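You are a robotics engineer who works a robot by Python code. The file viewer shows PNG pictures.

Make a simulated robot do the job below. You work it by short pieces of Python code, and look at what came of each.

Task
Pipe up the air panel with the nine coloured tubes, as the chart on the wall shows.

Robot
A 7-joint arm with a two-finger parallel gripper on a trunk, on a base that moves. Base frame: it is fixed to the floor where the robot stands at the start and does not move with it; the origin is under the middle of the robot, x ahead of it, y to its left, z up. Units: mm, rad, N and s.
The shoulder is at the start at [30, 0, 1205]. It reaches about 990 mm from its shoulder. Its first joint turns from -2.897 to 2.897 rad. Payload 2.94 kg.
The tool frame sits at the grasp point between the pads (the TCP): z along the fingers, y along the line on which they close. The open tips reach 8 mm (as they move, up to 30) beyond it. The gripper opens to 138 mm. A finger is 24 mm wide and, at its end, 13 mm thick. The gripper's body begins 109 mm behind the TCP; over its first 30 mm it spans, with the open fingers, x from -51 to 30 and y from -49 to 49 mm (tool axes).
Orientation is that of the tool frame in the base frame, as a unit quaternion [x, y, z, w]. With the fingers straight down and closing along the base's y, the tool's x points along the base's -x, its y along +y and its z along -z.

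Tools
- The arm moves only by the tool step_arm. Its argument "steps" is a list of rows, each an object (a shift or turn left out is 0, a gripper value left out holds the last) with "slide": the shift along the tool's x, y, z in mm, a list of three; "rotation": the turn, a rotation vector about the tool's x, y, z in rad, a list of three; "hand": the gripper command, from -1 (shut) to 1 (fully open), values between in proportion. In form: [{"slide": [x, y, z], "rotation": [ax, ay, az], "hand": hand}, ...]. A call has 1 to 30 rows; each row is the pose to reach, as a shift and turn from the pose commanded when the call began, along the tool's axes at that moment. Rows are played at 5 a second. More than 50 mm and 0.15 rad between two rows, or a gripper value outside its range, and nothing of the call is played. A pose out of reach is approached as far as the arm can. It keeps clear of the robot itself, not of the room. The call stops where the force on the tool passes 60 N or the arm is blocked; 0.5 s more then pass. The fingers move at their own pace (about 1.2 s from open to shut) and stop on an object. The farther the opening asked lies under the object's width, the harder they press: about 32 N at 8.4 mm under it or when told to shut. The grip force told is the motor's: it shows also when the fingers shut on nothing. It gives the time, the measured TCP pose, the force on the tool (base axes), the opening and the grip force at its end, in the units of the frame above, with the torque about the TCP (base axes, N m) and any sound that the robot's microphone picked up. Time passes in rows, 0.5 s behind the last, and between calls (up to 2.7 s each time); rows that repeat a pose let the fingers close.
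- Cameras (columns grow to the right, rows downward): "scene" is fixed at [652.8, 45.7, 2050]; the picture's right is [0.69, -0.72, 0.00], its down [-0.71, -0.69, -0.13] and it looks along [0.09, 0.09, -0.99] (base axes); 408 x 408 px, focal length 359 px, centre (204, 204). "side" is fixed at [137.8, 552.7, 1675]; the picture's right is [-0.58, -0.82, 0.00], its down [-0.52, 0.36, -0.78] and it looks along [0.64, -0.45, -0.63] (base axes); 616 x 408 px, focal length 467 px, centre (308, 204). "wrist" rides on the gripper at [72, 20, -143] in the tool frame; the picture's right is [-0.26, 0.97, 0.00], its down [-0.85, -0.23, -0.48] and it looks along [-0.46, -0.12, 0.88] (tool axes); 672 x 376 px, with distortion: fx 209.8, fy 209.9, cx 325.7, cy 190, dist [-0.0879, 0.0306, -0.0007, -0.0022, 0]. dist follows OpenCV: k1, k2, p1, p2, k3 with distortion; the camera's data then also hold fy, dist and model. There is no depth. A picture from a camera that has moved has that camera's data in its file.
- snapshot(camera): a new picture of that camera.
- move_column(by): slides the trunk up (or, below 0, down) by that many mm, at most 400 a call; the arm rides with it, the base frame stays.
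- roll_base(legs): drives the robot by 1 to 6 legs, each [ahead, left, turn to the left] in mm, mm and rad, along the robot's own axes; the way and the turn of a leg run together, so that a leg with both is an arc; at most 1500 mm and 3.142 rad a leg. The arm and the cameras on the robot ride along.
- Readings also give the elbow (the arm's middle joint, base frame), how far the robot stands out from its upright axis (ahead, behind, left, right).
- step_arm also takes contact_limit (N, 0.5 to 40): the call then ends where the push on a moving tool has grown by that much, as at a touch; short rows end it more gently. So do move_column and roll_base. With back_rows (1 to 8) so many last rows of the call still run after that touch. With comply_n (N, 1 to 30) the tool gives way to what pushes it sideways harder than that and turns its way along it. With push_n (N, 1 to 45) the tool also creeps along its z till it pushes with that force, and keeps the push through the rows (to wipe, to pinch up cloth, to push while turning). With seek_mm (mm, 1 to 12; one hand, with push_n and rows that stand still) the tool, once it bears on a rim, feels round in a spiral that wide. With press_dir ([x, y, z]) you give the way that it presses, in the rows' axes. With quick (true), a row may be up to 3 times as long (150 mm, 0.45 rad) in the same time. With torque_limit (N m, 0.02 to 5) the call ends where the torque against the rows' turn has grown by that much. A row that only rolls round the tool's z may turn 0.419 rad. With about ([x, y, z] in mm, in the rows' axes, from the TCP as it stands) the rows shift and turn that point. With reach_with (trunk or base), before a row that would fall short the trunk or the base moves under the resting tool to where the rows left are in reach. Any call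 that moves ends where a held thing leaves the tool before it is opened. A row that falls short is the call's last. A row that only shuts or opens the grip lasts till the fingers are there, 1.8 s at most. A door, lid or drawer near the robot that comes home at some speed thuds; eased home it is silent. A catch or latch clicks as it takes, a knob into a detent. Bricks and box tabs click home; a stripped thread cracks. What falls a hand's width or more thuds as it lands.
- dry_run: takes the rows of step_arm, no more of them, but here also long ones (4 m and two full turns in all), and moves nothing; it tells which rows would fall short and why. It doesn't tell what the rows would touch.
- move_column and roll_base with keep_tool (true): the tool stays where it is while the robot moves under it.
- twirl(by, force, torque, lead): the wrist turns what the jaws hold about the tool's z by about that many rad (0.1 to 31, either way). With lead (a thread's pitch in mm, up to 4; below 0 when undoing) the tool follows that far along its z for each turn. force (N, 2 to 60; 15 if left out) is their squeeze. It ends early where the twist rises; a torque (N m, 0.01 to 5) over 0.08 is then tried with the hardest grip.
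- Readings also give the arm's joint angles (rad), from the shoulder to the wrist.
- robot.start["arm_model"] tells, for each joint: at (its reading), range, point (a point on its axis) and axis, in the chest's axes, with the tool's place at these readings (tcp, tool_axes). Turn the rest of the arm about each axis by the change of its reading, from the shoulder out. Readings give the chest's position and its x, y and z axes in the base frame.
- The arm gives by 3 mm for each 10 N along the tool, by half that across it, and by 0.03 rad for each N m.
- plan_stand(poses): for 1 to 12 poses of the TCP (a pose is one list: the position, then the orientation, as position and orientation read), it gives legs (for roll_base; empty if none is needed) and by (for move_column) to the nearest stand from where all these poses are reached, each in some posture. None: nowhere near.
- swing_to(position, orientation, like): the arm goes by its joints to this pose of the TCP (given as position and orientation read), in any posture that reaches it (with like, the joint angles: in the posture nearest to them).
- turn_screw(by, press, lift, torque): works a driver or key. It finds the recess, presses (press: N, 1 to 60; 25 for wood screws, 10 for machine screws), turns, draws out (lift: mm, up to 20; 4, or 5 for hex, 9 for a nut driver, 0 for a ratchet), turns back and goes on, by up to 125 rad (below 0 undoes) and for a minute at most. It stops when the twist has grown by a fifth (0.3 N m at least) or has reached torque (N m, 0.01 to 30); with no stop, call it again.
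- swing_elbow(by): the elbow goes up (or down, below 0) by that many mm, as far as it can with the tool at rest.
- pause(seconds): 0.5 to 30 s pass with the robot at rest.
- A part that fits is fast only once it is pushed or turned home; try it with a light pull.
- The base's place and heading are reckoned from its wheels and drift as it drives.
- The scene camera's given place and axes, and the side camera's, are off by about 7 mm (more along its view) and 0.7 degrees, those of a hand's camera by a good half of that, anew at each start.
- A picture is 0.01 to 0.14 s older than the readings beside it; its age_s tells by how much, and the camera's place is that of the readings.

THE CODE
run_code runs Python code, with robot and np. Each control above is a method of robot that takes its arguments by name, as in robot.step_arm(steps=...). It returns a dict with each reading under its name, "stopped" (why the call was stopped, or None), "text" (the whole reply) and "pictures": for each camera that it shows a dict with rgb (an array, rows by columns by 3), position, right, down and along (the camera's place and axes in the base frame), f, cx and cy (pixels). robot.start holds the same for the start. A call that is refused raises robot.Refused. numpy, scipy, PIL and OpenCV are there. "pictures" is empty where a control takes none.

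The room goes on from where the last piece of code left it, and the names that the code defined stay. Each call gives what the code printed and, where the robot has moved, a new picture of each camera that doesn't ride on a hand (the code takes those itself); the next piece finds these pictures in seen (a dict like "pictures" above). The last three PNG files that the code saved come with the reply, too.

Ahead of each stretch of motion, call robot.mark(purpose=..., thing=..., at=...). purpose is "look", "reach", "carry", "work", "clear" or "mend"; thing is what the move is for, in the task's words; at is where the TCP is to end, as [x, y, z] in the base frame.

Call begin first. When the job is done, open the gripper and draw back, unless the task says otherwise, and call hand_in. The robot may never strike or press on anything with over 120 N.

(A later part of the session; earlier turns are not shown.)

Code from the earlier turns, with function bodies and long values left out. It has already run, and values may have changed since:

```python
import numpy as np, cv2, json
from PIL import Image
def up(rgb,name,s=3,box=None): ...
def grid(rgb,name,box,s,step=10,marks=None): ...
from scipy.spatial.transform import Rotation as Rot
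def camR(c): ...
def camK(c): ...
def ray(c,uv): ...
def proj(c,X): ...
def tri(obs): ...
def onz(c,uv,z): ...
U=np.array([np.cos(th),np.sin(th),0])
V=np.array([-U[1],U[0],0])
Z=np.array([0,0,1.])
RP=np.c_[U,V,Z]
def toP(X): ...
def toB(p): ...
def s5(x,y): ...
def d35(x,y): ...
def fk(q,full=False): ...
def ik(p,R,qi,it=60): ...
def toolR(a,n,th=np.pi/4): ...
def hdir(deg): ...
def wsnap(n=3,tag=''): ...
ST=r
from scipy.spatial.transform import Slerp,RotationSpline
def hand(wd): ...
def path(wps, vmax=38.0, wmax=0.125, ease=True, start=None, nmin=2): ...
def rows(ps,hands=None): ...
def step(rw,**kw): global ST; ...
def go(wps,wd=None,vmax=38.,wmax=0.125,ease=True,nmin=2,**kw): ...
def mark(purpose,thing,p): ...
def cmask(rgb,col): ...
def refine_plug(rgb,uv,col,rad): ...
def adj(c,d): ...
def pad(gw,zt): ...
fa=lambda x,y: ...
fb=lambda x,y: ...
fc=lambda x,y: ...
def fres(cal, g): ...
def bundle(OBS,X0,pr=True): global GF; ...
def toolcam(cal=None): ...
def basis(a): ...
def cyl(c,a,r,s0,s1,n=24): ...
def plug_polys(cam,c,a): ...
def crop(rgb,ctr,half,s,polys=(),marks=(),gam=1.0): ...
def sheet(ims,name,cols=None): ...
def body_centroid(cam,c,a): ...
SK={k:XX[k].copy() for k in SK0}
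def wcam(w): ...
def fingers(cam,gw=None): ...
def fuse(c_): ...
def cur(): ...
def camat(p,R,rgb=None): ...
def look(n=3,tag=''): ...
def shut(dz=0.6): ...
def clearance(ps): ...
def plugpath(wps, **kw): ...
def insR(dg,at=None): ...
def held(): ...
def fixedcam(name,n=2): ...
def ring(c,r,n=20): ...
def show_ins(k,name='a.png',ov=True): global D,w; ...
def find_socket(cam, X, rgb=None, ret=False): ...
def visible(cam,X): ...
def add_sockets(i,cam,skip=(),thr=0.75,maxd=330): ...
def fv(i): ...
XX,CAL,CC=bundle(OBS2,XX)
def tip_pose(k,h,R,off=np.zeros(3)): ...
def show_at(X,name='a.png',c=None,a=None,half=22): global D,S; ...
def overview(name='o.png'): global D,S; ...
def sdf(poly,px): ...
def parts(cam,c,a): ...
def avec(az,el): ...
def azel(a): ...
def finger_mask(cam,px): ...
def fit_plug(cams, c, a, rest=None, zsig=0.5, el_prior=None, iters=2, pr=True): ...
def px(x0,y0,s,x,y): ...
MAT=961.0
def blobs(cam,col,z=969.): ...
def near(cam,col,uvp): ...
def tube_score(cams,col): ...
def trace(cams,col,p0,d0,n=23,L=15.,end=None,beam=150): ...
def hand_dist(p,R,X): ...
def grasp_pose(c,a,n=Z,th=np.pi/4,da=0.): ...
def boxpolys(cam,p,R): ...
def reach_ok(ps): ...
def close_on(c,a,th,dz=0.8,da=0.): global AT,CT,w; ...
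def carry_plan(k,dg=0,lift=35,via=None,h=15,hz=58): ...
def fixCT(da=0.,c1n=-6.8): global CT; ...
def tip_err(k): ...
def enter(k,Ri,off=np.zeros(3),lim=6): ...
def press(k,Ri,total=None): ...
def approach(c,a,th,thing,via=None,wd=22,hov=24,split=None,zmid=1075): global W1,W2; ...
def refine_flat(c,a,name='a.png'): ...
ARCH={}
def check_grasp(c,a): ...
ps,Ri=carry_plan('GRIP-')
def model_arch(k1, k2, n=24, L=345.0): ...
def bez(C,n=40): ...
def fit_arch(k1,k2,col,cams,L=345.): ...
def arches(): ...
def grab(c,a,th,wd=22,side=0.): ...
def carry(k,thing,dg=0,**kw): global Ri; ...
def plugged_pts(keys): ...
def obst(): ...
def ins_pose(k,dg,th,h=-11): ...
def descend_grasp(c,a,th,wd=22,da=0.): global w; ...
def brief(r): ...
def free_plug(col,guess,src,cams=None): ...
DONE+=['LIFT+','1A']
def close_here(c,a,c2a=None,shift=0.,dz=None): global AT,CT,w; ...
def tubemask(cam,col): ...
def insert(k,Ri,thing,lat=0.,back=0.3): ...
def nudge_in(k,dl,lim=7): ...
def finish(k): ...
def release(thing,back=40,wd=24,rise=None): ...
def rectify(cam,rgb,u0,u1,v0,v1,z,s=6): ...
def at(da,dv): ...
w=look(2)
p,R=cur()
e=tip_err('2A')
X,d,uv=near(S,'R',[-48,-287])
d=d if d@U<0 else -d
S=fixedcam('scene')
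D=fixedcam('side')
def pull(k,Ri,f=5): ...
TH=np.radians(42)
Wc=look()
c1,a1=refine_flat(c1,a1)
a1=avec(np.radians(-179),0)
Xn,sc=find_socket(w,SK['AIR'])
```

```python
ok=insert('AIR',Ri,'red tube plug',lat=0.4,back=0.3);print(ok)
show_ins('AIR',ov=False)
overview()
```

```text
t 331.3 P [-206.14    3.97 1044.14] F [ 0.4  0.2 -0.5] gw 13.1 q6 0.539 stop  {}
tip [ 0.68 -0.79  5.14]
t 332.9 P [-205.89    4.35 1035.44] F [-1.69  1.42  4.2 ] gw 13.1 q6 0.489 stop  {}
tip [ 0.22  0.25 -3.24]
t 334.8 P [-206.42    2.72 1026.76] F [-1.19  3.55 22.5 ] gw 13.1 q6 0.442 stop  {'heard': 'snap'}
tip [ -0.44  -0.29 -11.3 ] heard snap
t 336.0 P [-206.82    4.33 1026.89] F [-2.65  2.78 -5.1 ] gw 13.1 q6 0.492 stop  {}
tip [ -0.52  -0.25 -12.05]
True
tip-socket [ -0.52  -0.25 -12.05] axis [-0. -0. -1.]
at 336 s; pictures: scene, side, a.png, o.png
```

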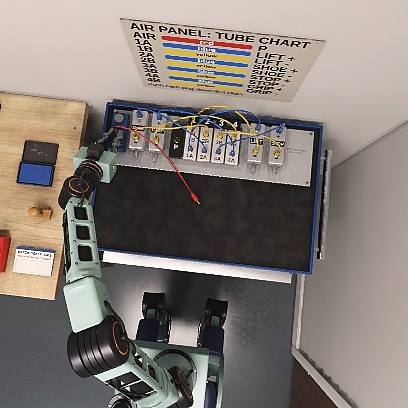

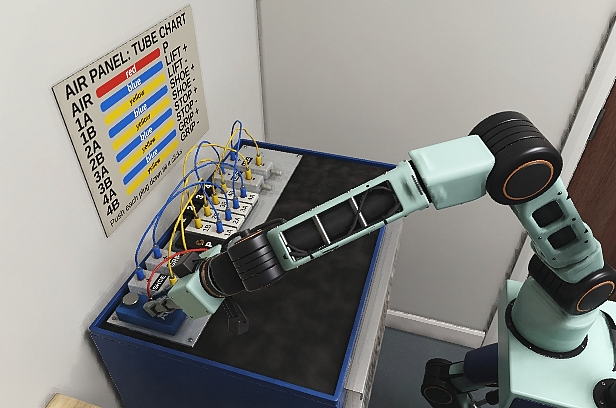

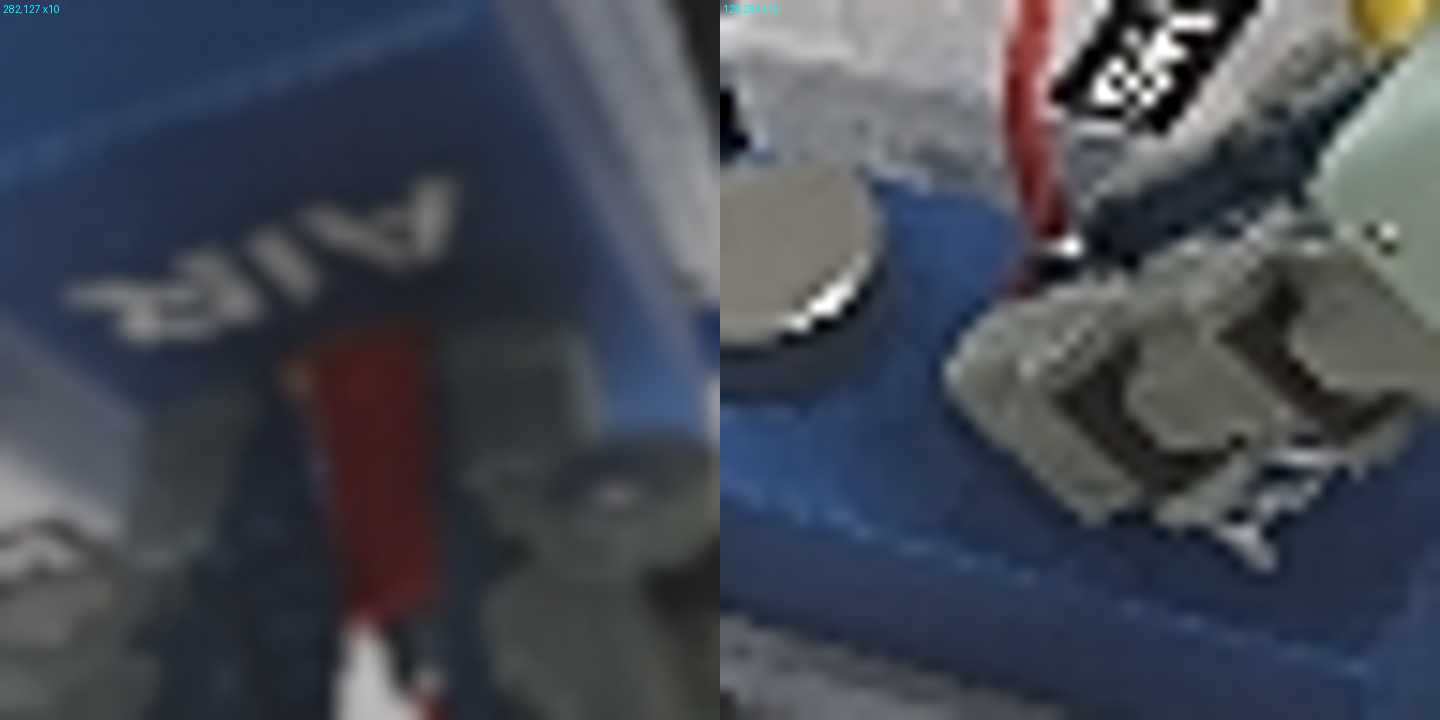

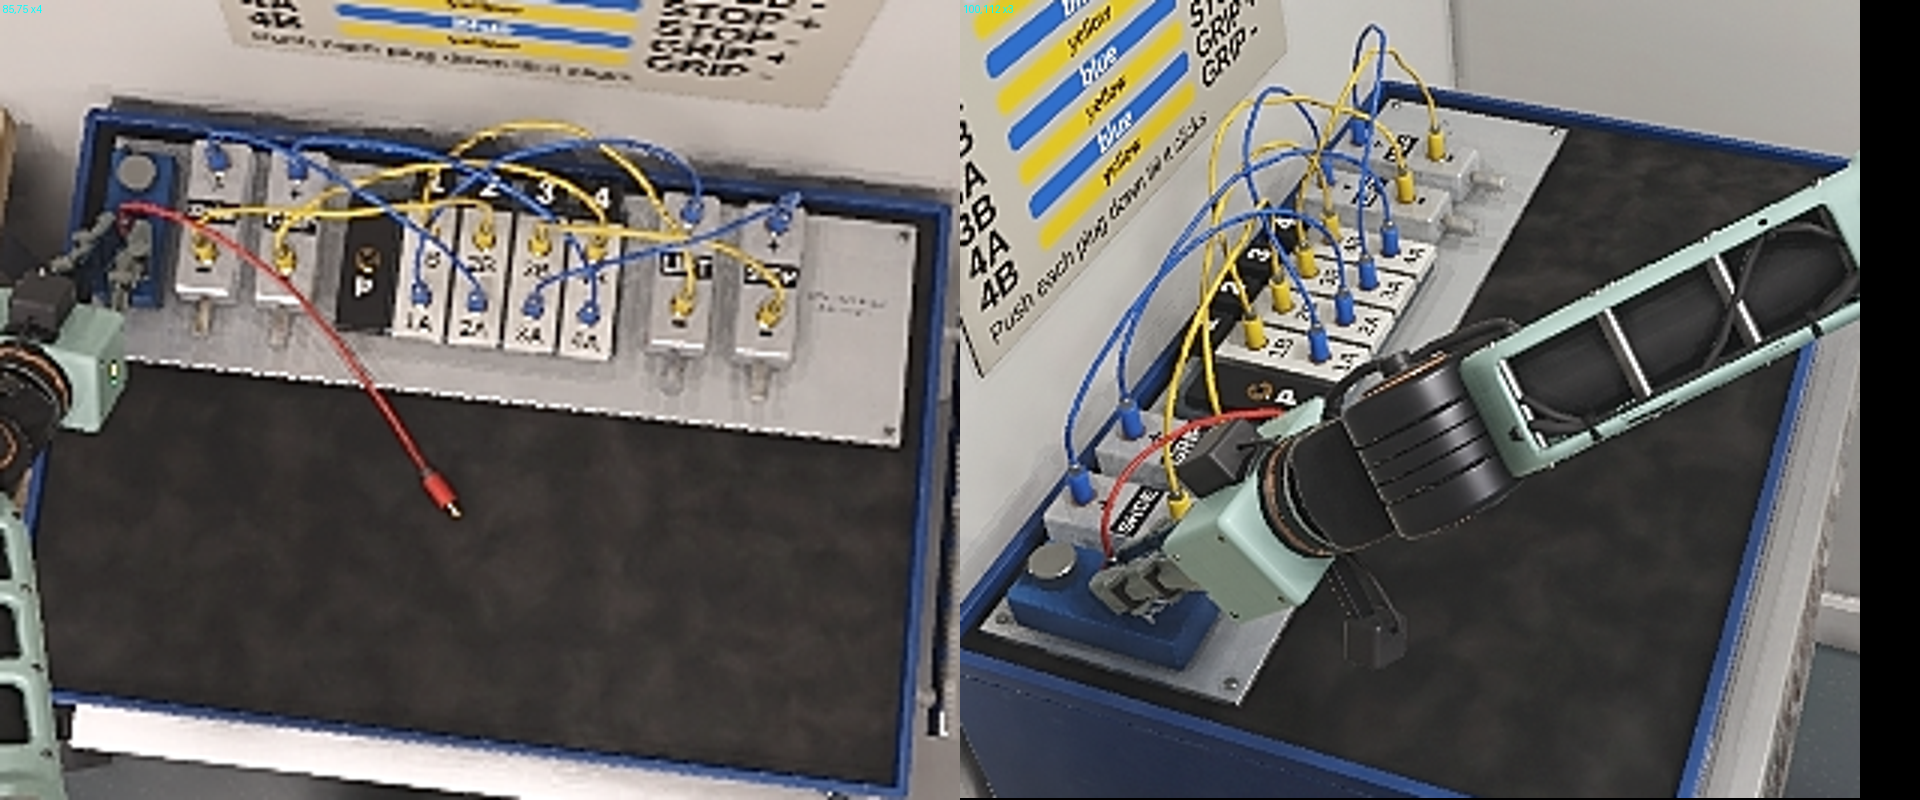

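```python
X,d,uv=near(S,'R',[44,-140]);print(toP(X),d@RP)
c1,a1=fit_plug([S],X,avec(np.radians(-44),0),rest=MAT,zsig=.3,el_prior=(0,.05));a1=avec(azel(a1)[0],0)
assert abs(np.degrees(azel(a1)[0])+44)<8
ARCH['B2']=fit_arch('SHOE+','2A','B',[S,D],L=350);ARCH['Y2']=fit_arch('SHOE-','2B','Y',[S,D])
TH=np.radians(33)
for dg in(-14,-8,0):
    print(dg,[hand_dist(*ins_pose('P',dg,TH,h),obst()).min().round() for h in(-11,11,18)])
pg,Rg=grasp_pose(c1,a1,th=TH);print(hand_dist(pg,Rg,obst()).round())
p,R=cur();sl=Slerp([0,1],Rot.from_matrix([R,Rg]))
via=[(toB([-90,-150,1078]),.5)]
ps,s=path([(p-R[:,2]*50,R)]+[(v,sl(f).as_matrix()) for v,f in via]+[(pg+Z*24,Rg)]);print(np.array([hand_dist(*x,obst()).min() for x in ps]).round())
assert reach_ok(ps+[(pg,Rg)])
release('red tube plug in AIR',back=50,wd=23)
approach(c1,a1,TH,'red tube, free plug',via=via,wd=24)
c1,a1=refine_flat(c1,a1)
```

```text
[  45.52 -139.27  969.  ] [ 0.72 -0.7   0.  ]
plug [  45.67 -139.57  968.24] az,el [-49.7   -1.16] dil [0.06]
SHOE+ 2A cost 9.6 top [ -22.   29. 1136.]
SHOE- 2B cost 13.6 top [ -31.   17. 1129.]
-14 [np.float64(11.0), np.float64(16.0), np.float64(17.0)]
-8 [np.float64(9.0), np.float64(13.0), np.float64(16.0)]
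0 [np.float64(6.0), np.float64(12.0), np.float64(13.0)]
[ 25.  37. 118.  91.  57.  12.  96.  73. 124. 104.]
[  7.  40.  59.  75.  95. 116. 130. 139. 144. 134. 117.  99.  81.  62.  34.  23.]
t 337.3 P [-208.54  -33.32 1061.14] F [-0.43  0.58 -0.3 ] gw 22.7 q6 0.532 stop  {}
14 ('min z', np.float64(1088.0), 'max v', np.float64(64.0))
t 340.5 P [  32.33 -129.2  1015.36] F [-0.74 -0.31  0.3 ] gw 24.4 q6 1.997 stop  {}
plug [  44.09 -139.21  968.67] az,el [-48.13   3.23] dil [-0.]
shift [-1.57  0.36  0.43]
at 340 s; pictures: scene, side, a.png
```

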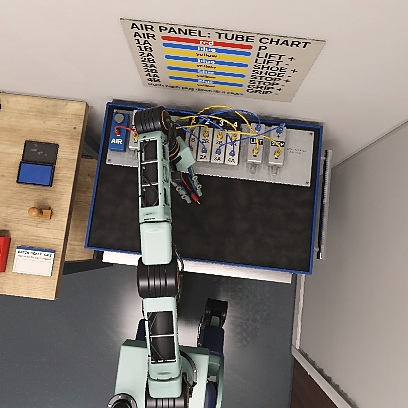

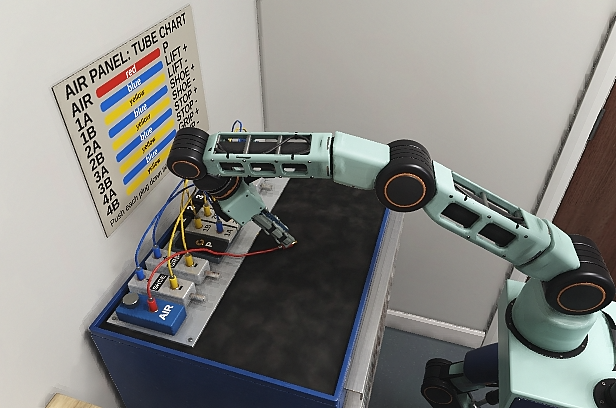

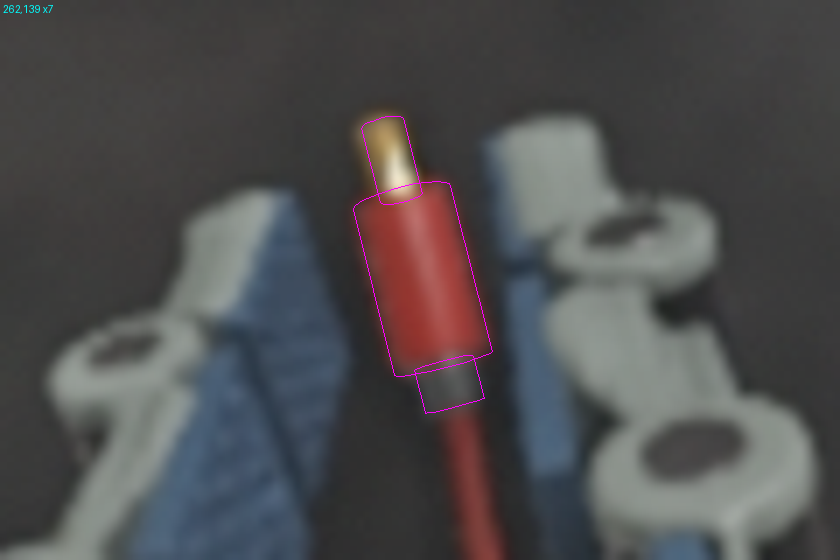

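```python
grab(c1,a1,TH,wd=24)
carry('P','red tube plug',dg=-12,via=[(toB([-10,-100,1035]),0.6),(SK['P']+hdir(-12)*60+Z*43,0.96)],hz=40,h=12)
Xn,sc=find_socket(w,SK['P']);print((Xn-SK['P'])@RP,sc)
```

```text
t 343.0 P [  34.57 -126.41  991.62] F [-0.42 -0.06  0.2 ] gw 23.5 q6 1.915 stop stopped in row 10: the force on the tool changed by as much  {}
grasp error [ 1.39  0.62 -1.91]
plug [  44.88 -138.38  968.09] az,el [-47.71   2.78] dil [-0.18]
corner z 960.8 lateral 0.4 C2.a 10.2 yaw -0.3
t 344.0 P [  36.11 -126.75  990.32] F [ 0.24 -0.18 -0.4 ] gw 12.7 q6 1.913 stop  {'mean force': [0.1, 0.17, 0.23]}
corner z at closing 959.9
CT [-1.16  0.   28.18] C2.a 11.444034600294584
CT [-0.09  0.   28.88] C2.a 10.164620539111072
17 ('min z', np.float64(1038.0), 'max v', np.float64(51.0))
arch clearance [ 28.  52.  67.  82.  95. 103. 100.  94.  89.  84.  78.  72.  63.  53.  35.  18.  17.]
t 348.0 P [ -30.28    1.88 1050.12] F [ 0.36  0.48 -0.2 ] gw 12.7 q6 0.215 stop  {}
tip-socket [ 0.04 -0.52 15.11] axis [-0.01  0.   -1.  ]
[-1.75 -1.    0.  ] 0.6780539751052856
at 348 s; pictures: scene, side, g.png, a.png
```

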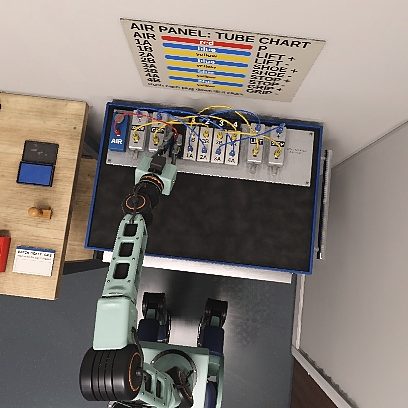

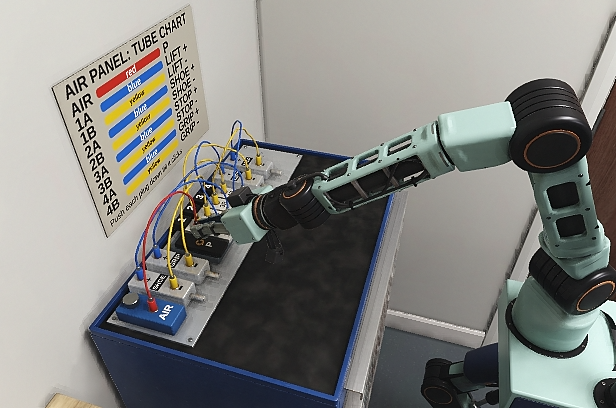

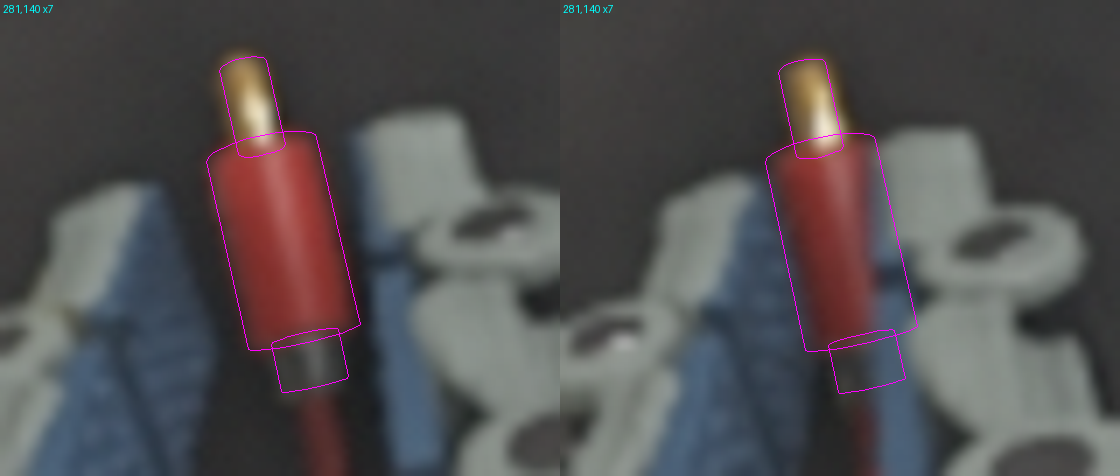

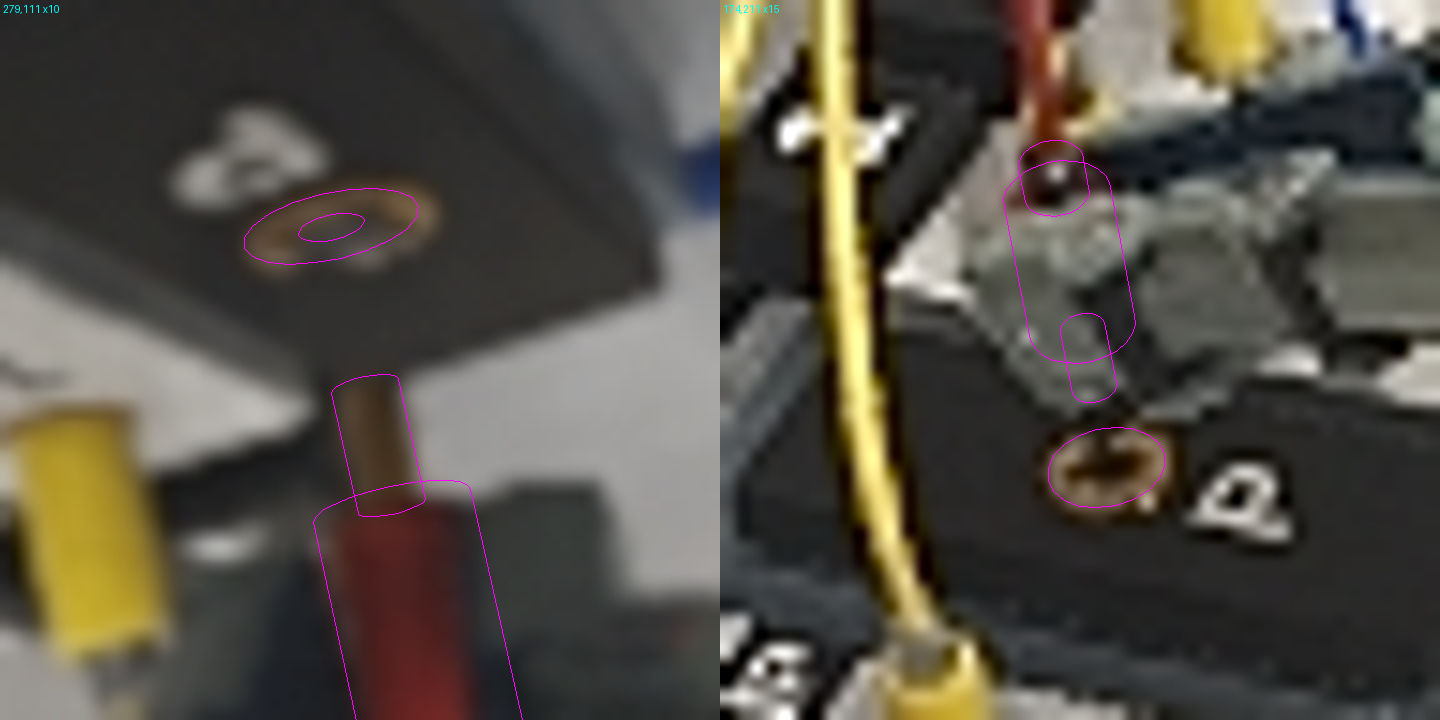

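```python
ok=insert('P',Ri,'red tube plug',lat=0.8,back=0.9);print(ok)
show_ins('P',ov=False)
```

```text
t 350.6 P [ -32.29    1.46 1029.7 ] F [ 0.62 -0.35 -0.5 ] gw 12.7 q6 0.208 stop stopped in row 10: the force on the tool changed by as much  {}
tip [-1.6  -0.72 -5.13]
t 352.7 P [ -32.05   -0.17 1022.4 ] F [ 1.77  1.16 22.7 ] gw 12.7 q6 0.265 stop  {'heard': 'snap'}
tip [ -0.96  -1.3  -11.71] heard snap
t 353.8 P [ -31.32    1.06 1024.23] F [ 1.49  0.63 -4.8 ] gw 12.7 q6 0.209 stop  {}
tip [ -0.43  -1.54 -10.83]
True
tip-socket [ -0.43  -1.54 -10.83] axis [ 0.01 -0.   -1.  ]
at 354 s; pictures: scene, side, a.png
```

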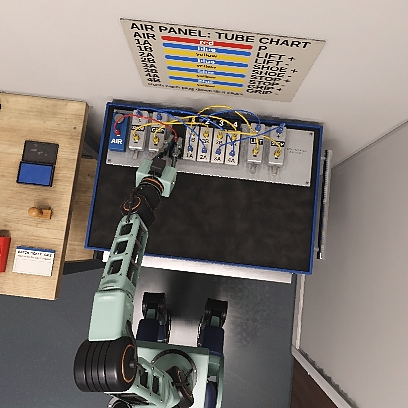

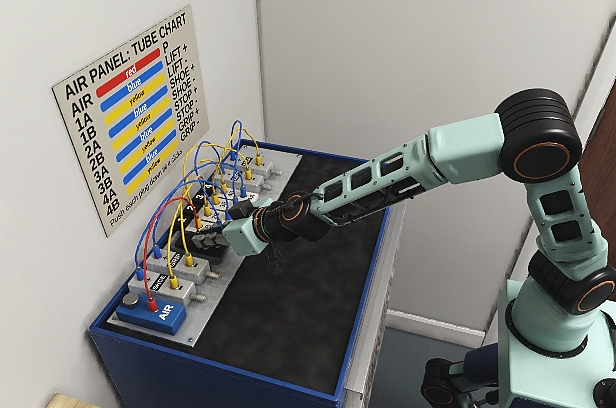

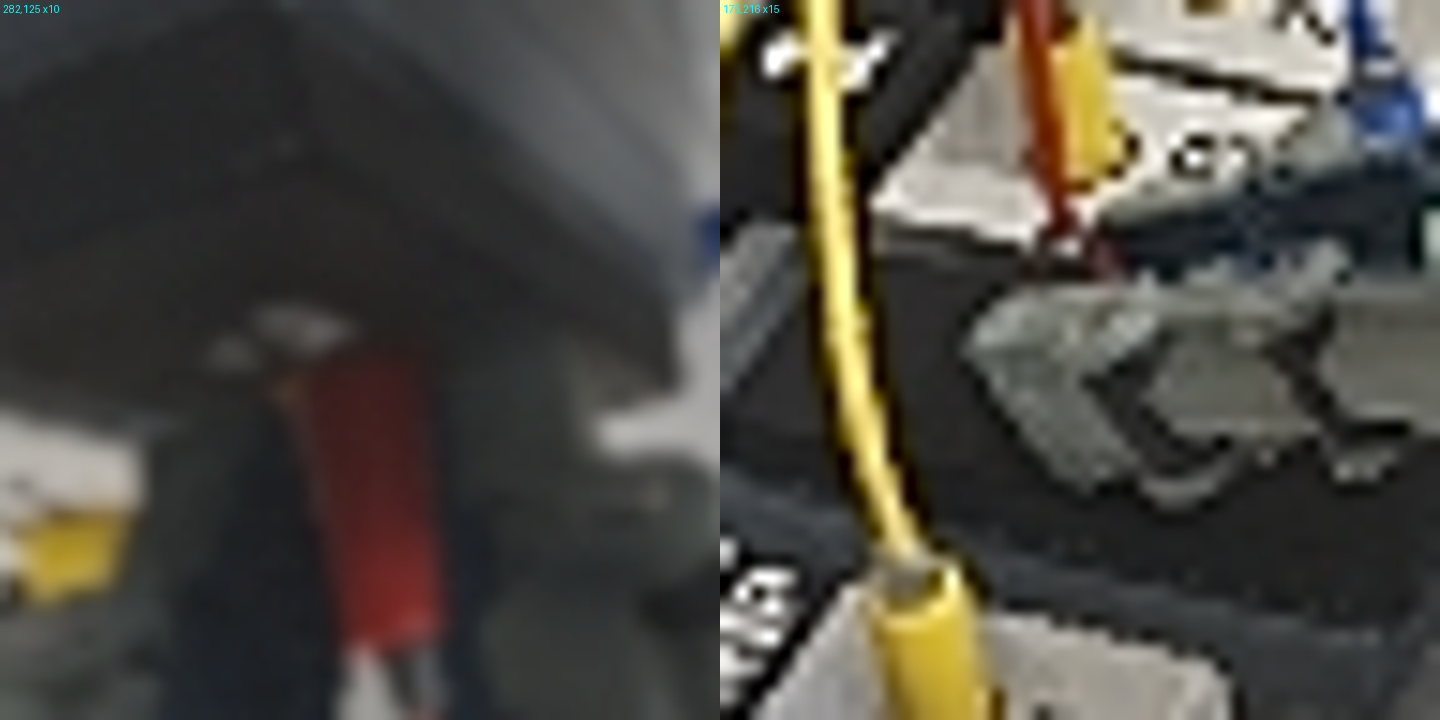

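```python
release('red tube plug in P',back=80,wd=22,rise=0.35)
Wd=look(4);Image.fromarray(Wd['rgb']).crop((110,20,570,260)).rotate(180).resize((1610,840),Image.LANCZOS).save('w1.png')
p,R=cur();Rend=toolR(-Z,hdir(0),np.radians(50));pe=toB([10,-190,1130])
mark('clear','air panel',pe)
ps,s=path([(pe,Rend)]);assert reach_ok(ps)
step(rows(ps,[hand(22+(138.3-22)*float(np.clip((x-0.15)/0.7,0,1))) for x in s]))
We=look(4);Image.fromarray(We['rgb']).crop((130,40,540,310)).rotate(180).resize((1640,1080),Image.LANCZOS).save('w2.png')
S=fixedcam('scene');D=fixedcam('side',4)
sheet([crop(D['rgb'],(200,220),(90,110),5,[pl for k in SK for pl in plug_polys(D,SK[k]+Z*12,-Z)[:1]],gam=.85),crop(S['rgb'],(200,140),(95,45),5,gam=.85)],'o.png')
print(len(set(DONE)),sorted(set(DONE)))
```

```text
t 355.2 P [ -49.74  -74.88 1050.3 ] F [ 0.37 -0.66  0.1 ] gw 21.6 q6 0.353 stop  {}
t 356.7 P [  11.16 -187.94 1130.49] F [ 0.26 -0.32  0.1 ] gw 137.9 q6 0.583 stop  {}
18 ['1A', '1B', '2A', '2B', '3A', '3B', '4A', '4B', 'AIR', 'GRIP+', 'GRIP-', 'LIFT+', 'LIFT-', 'P', 'SHOE+', 'SHOE-', 'STOP+', 'STOP-']
at 357 s; pictures: scene, side, w1.png, w2.png, o.png
```

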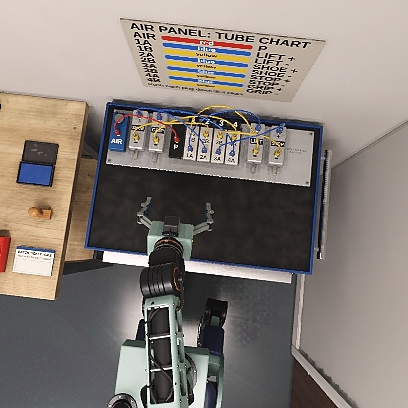

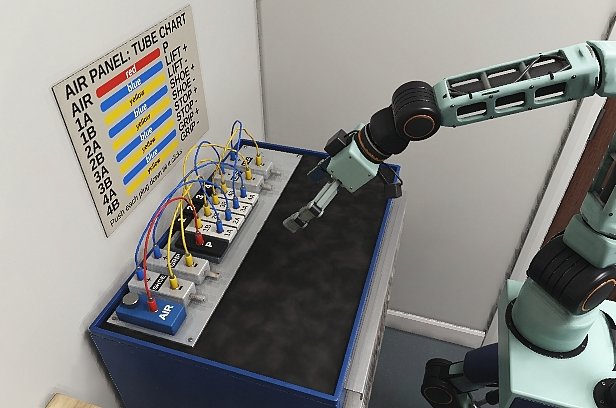

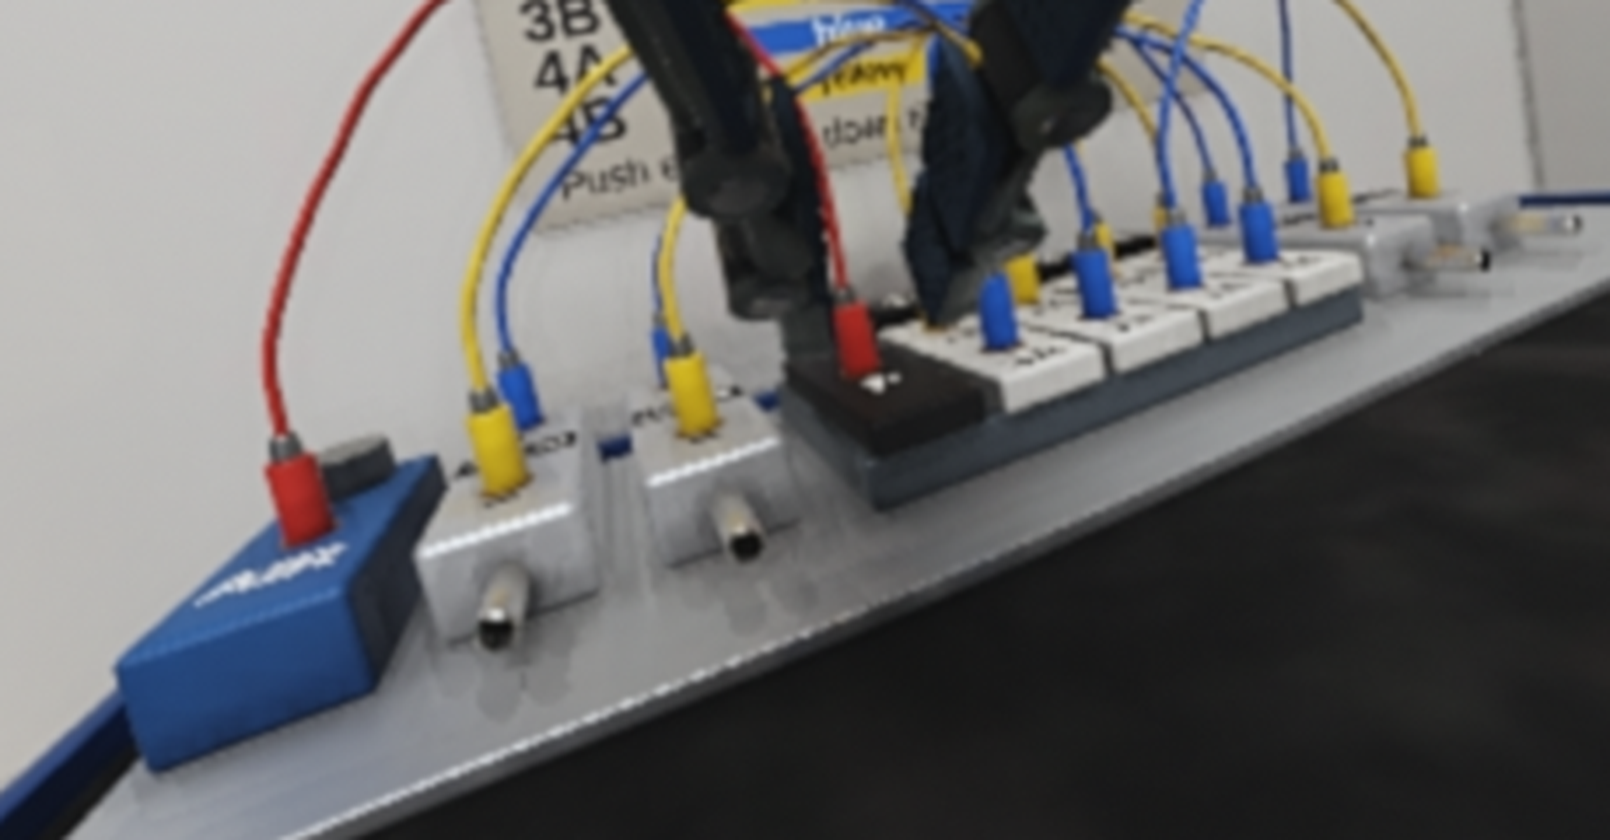

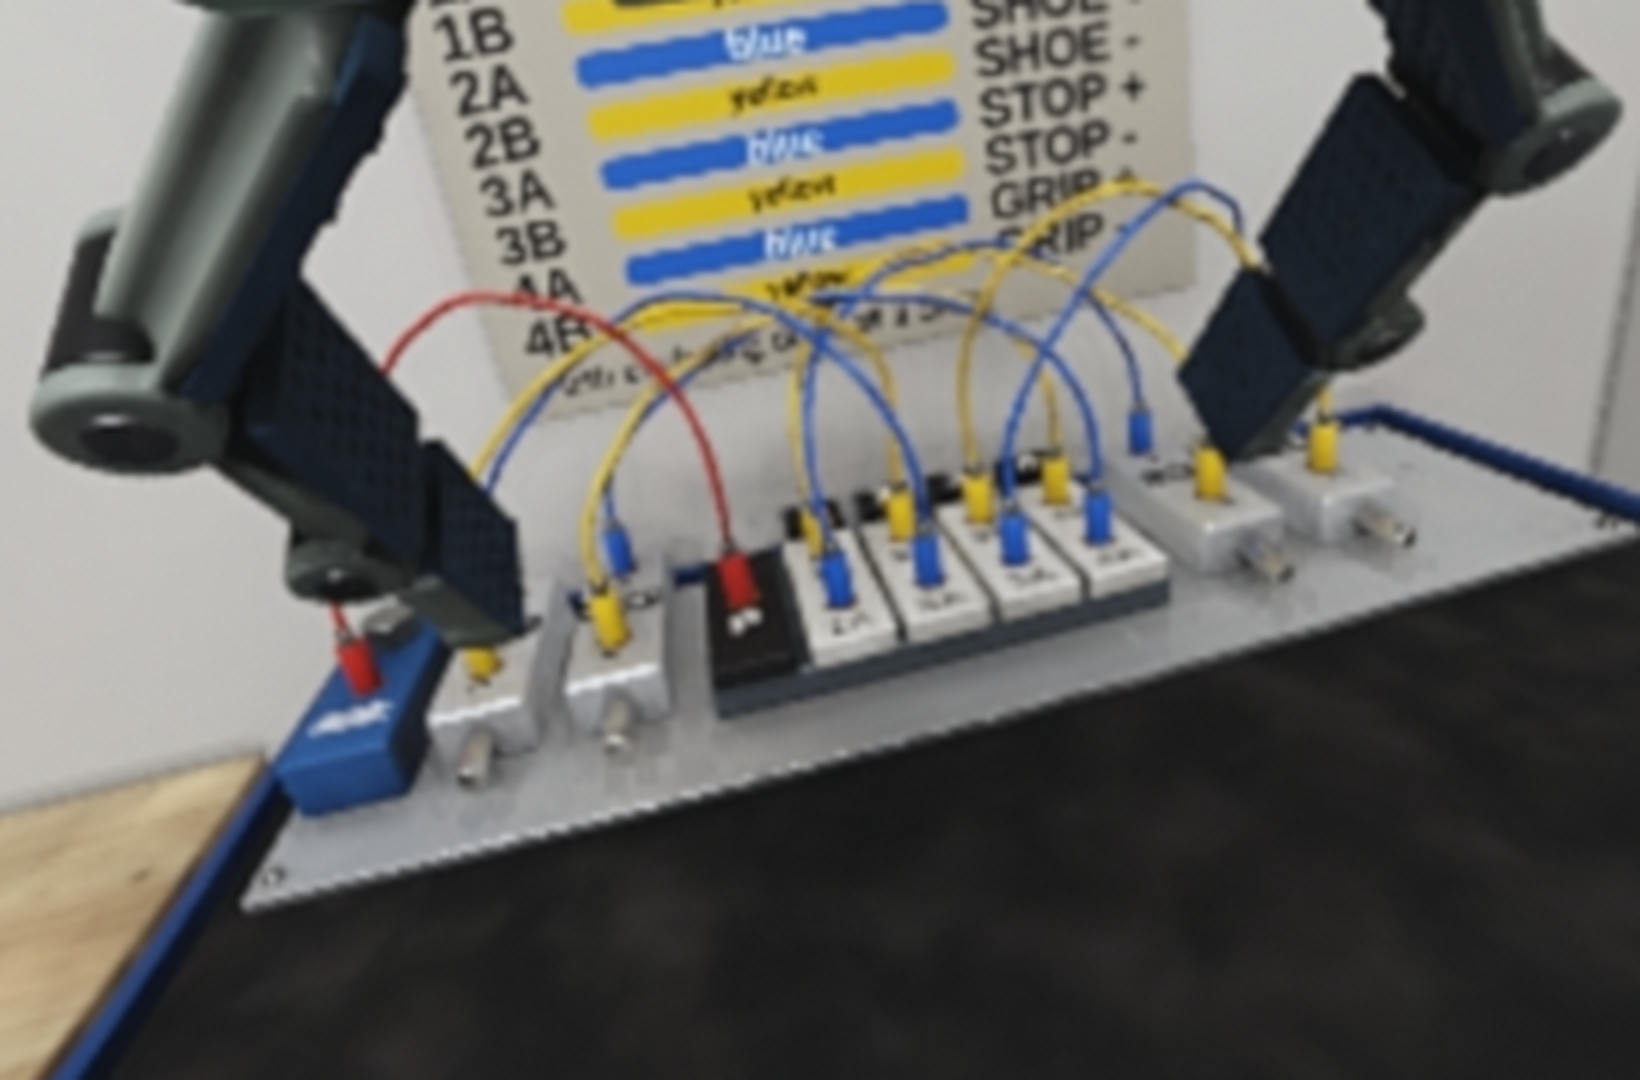

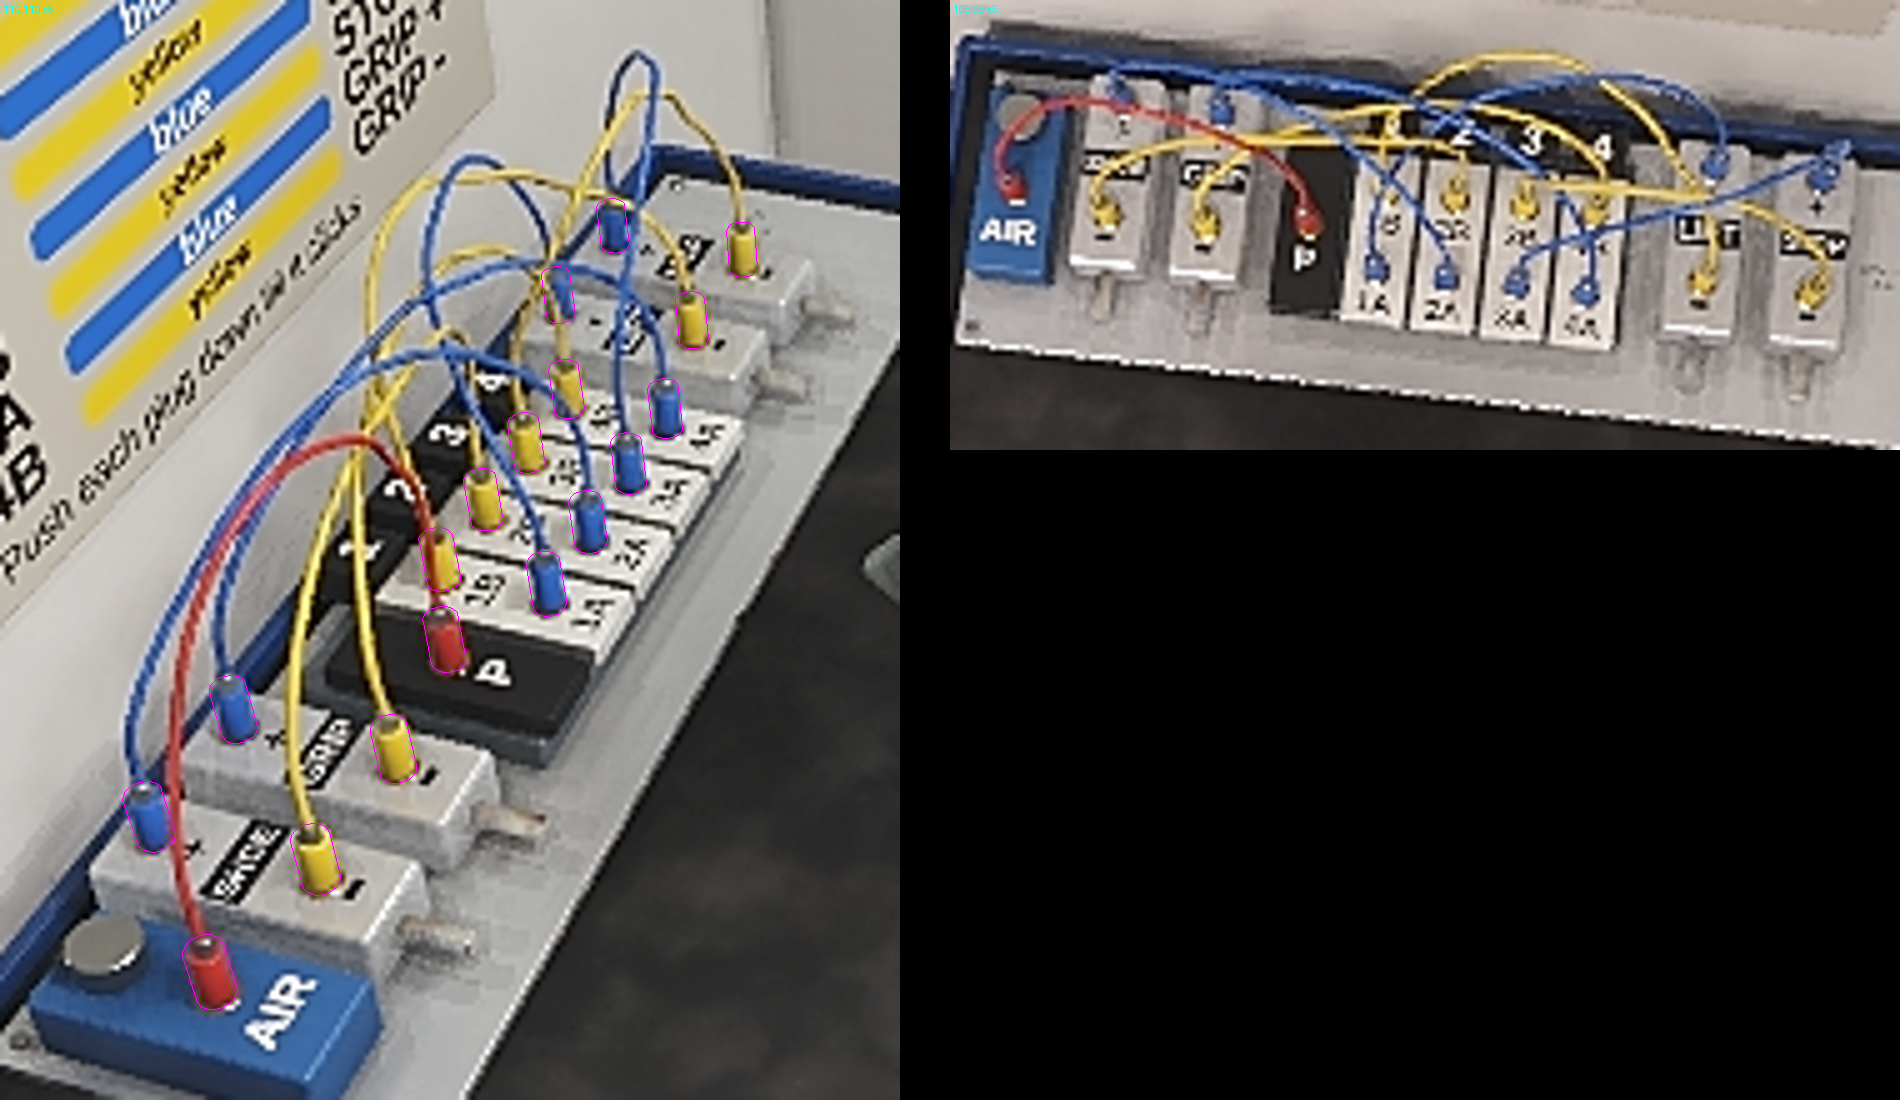

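Request:
hand_in()

```text
Handed in.
```

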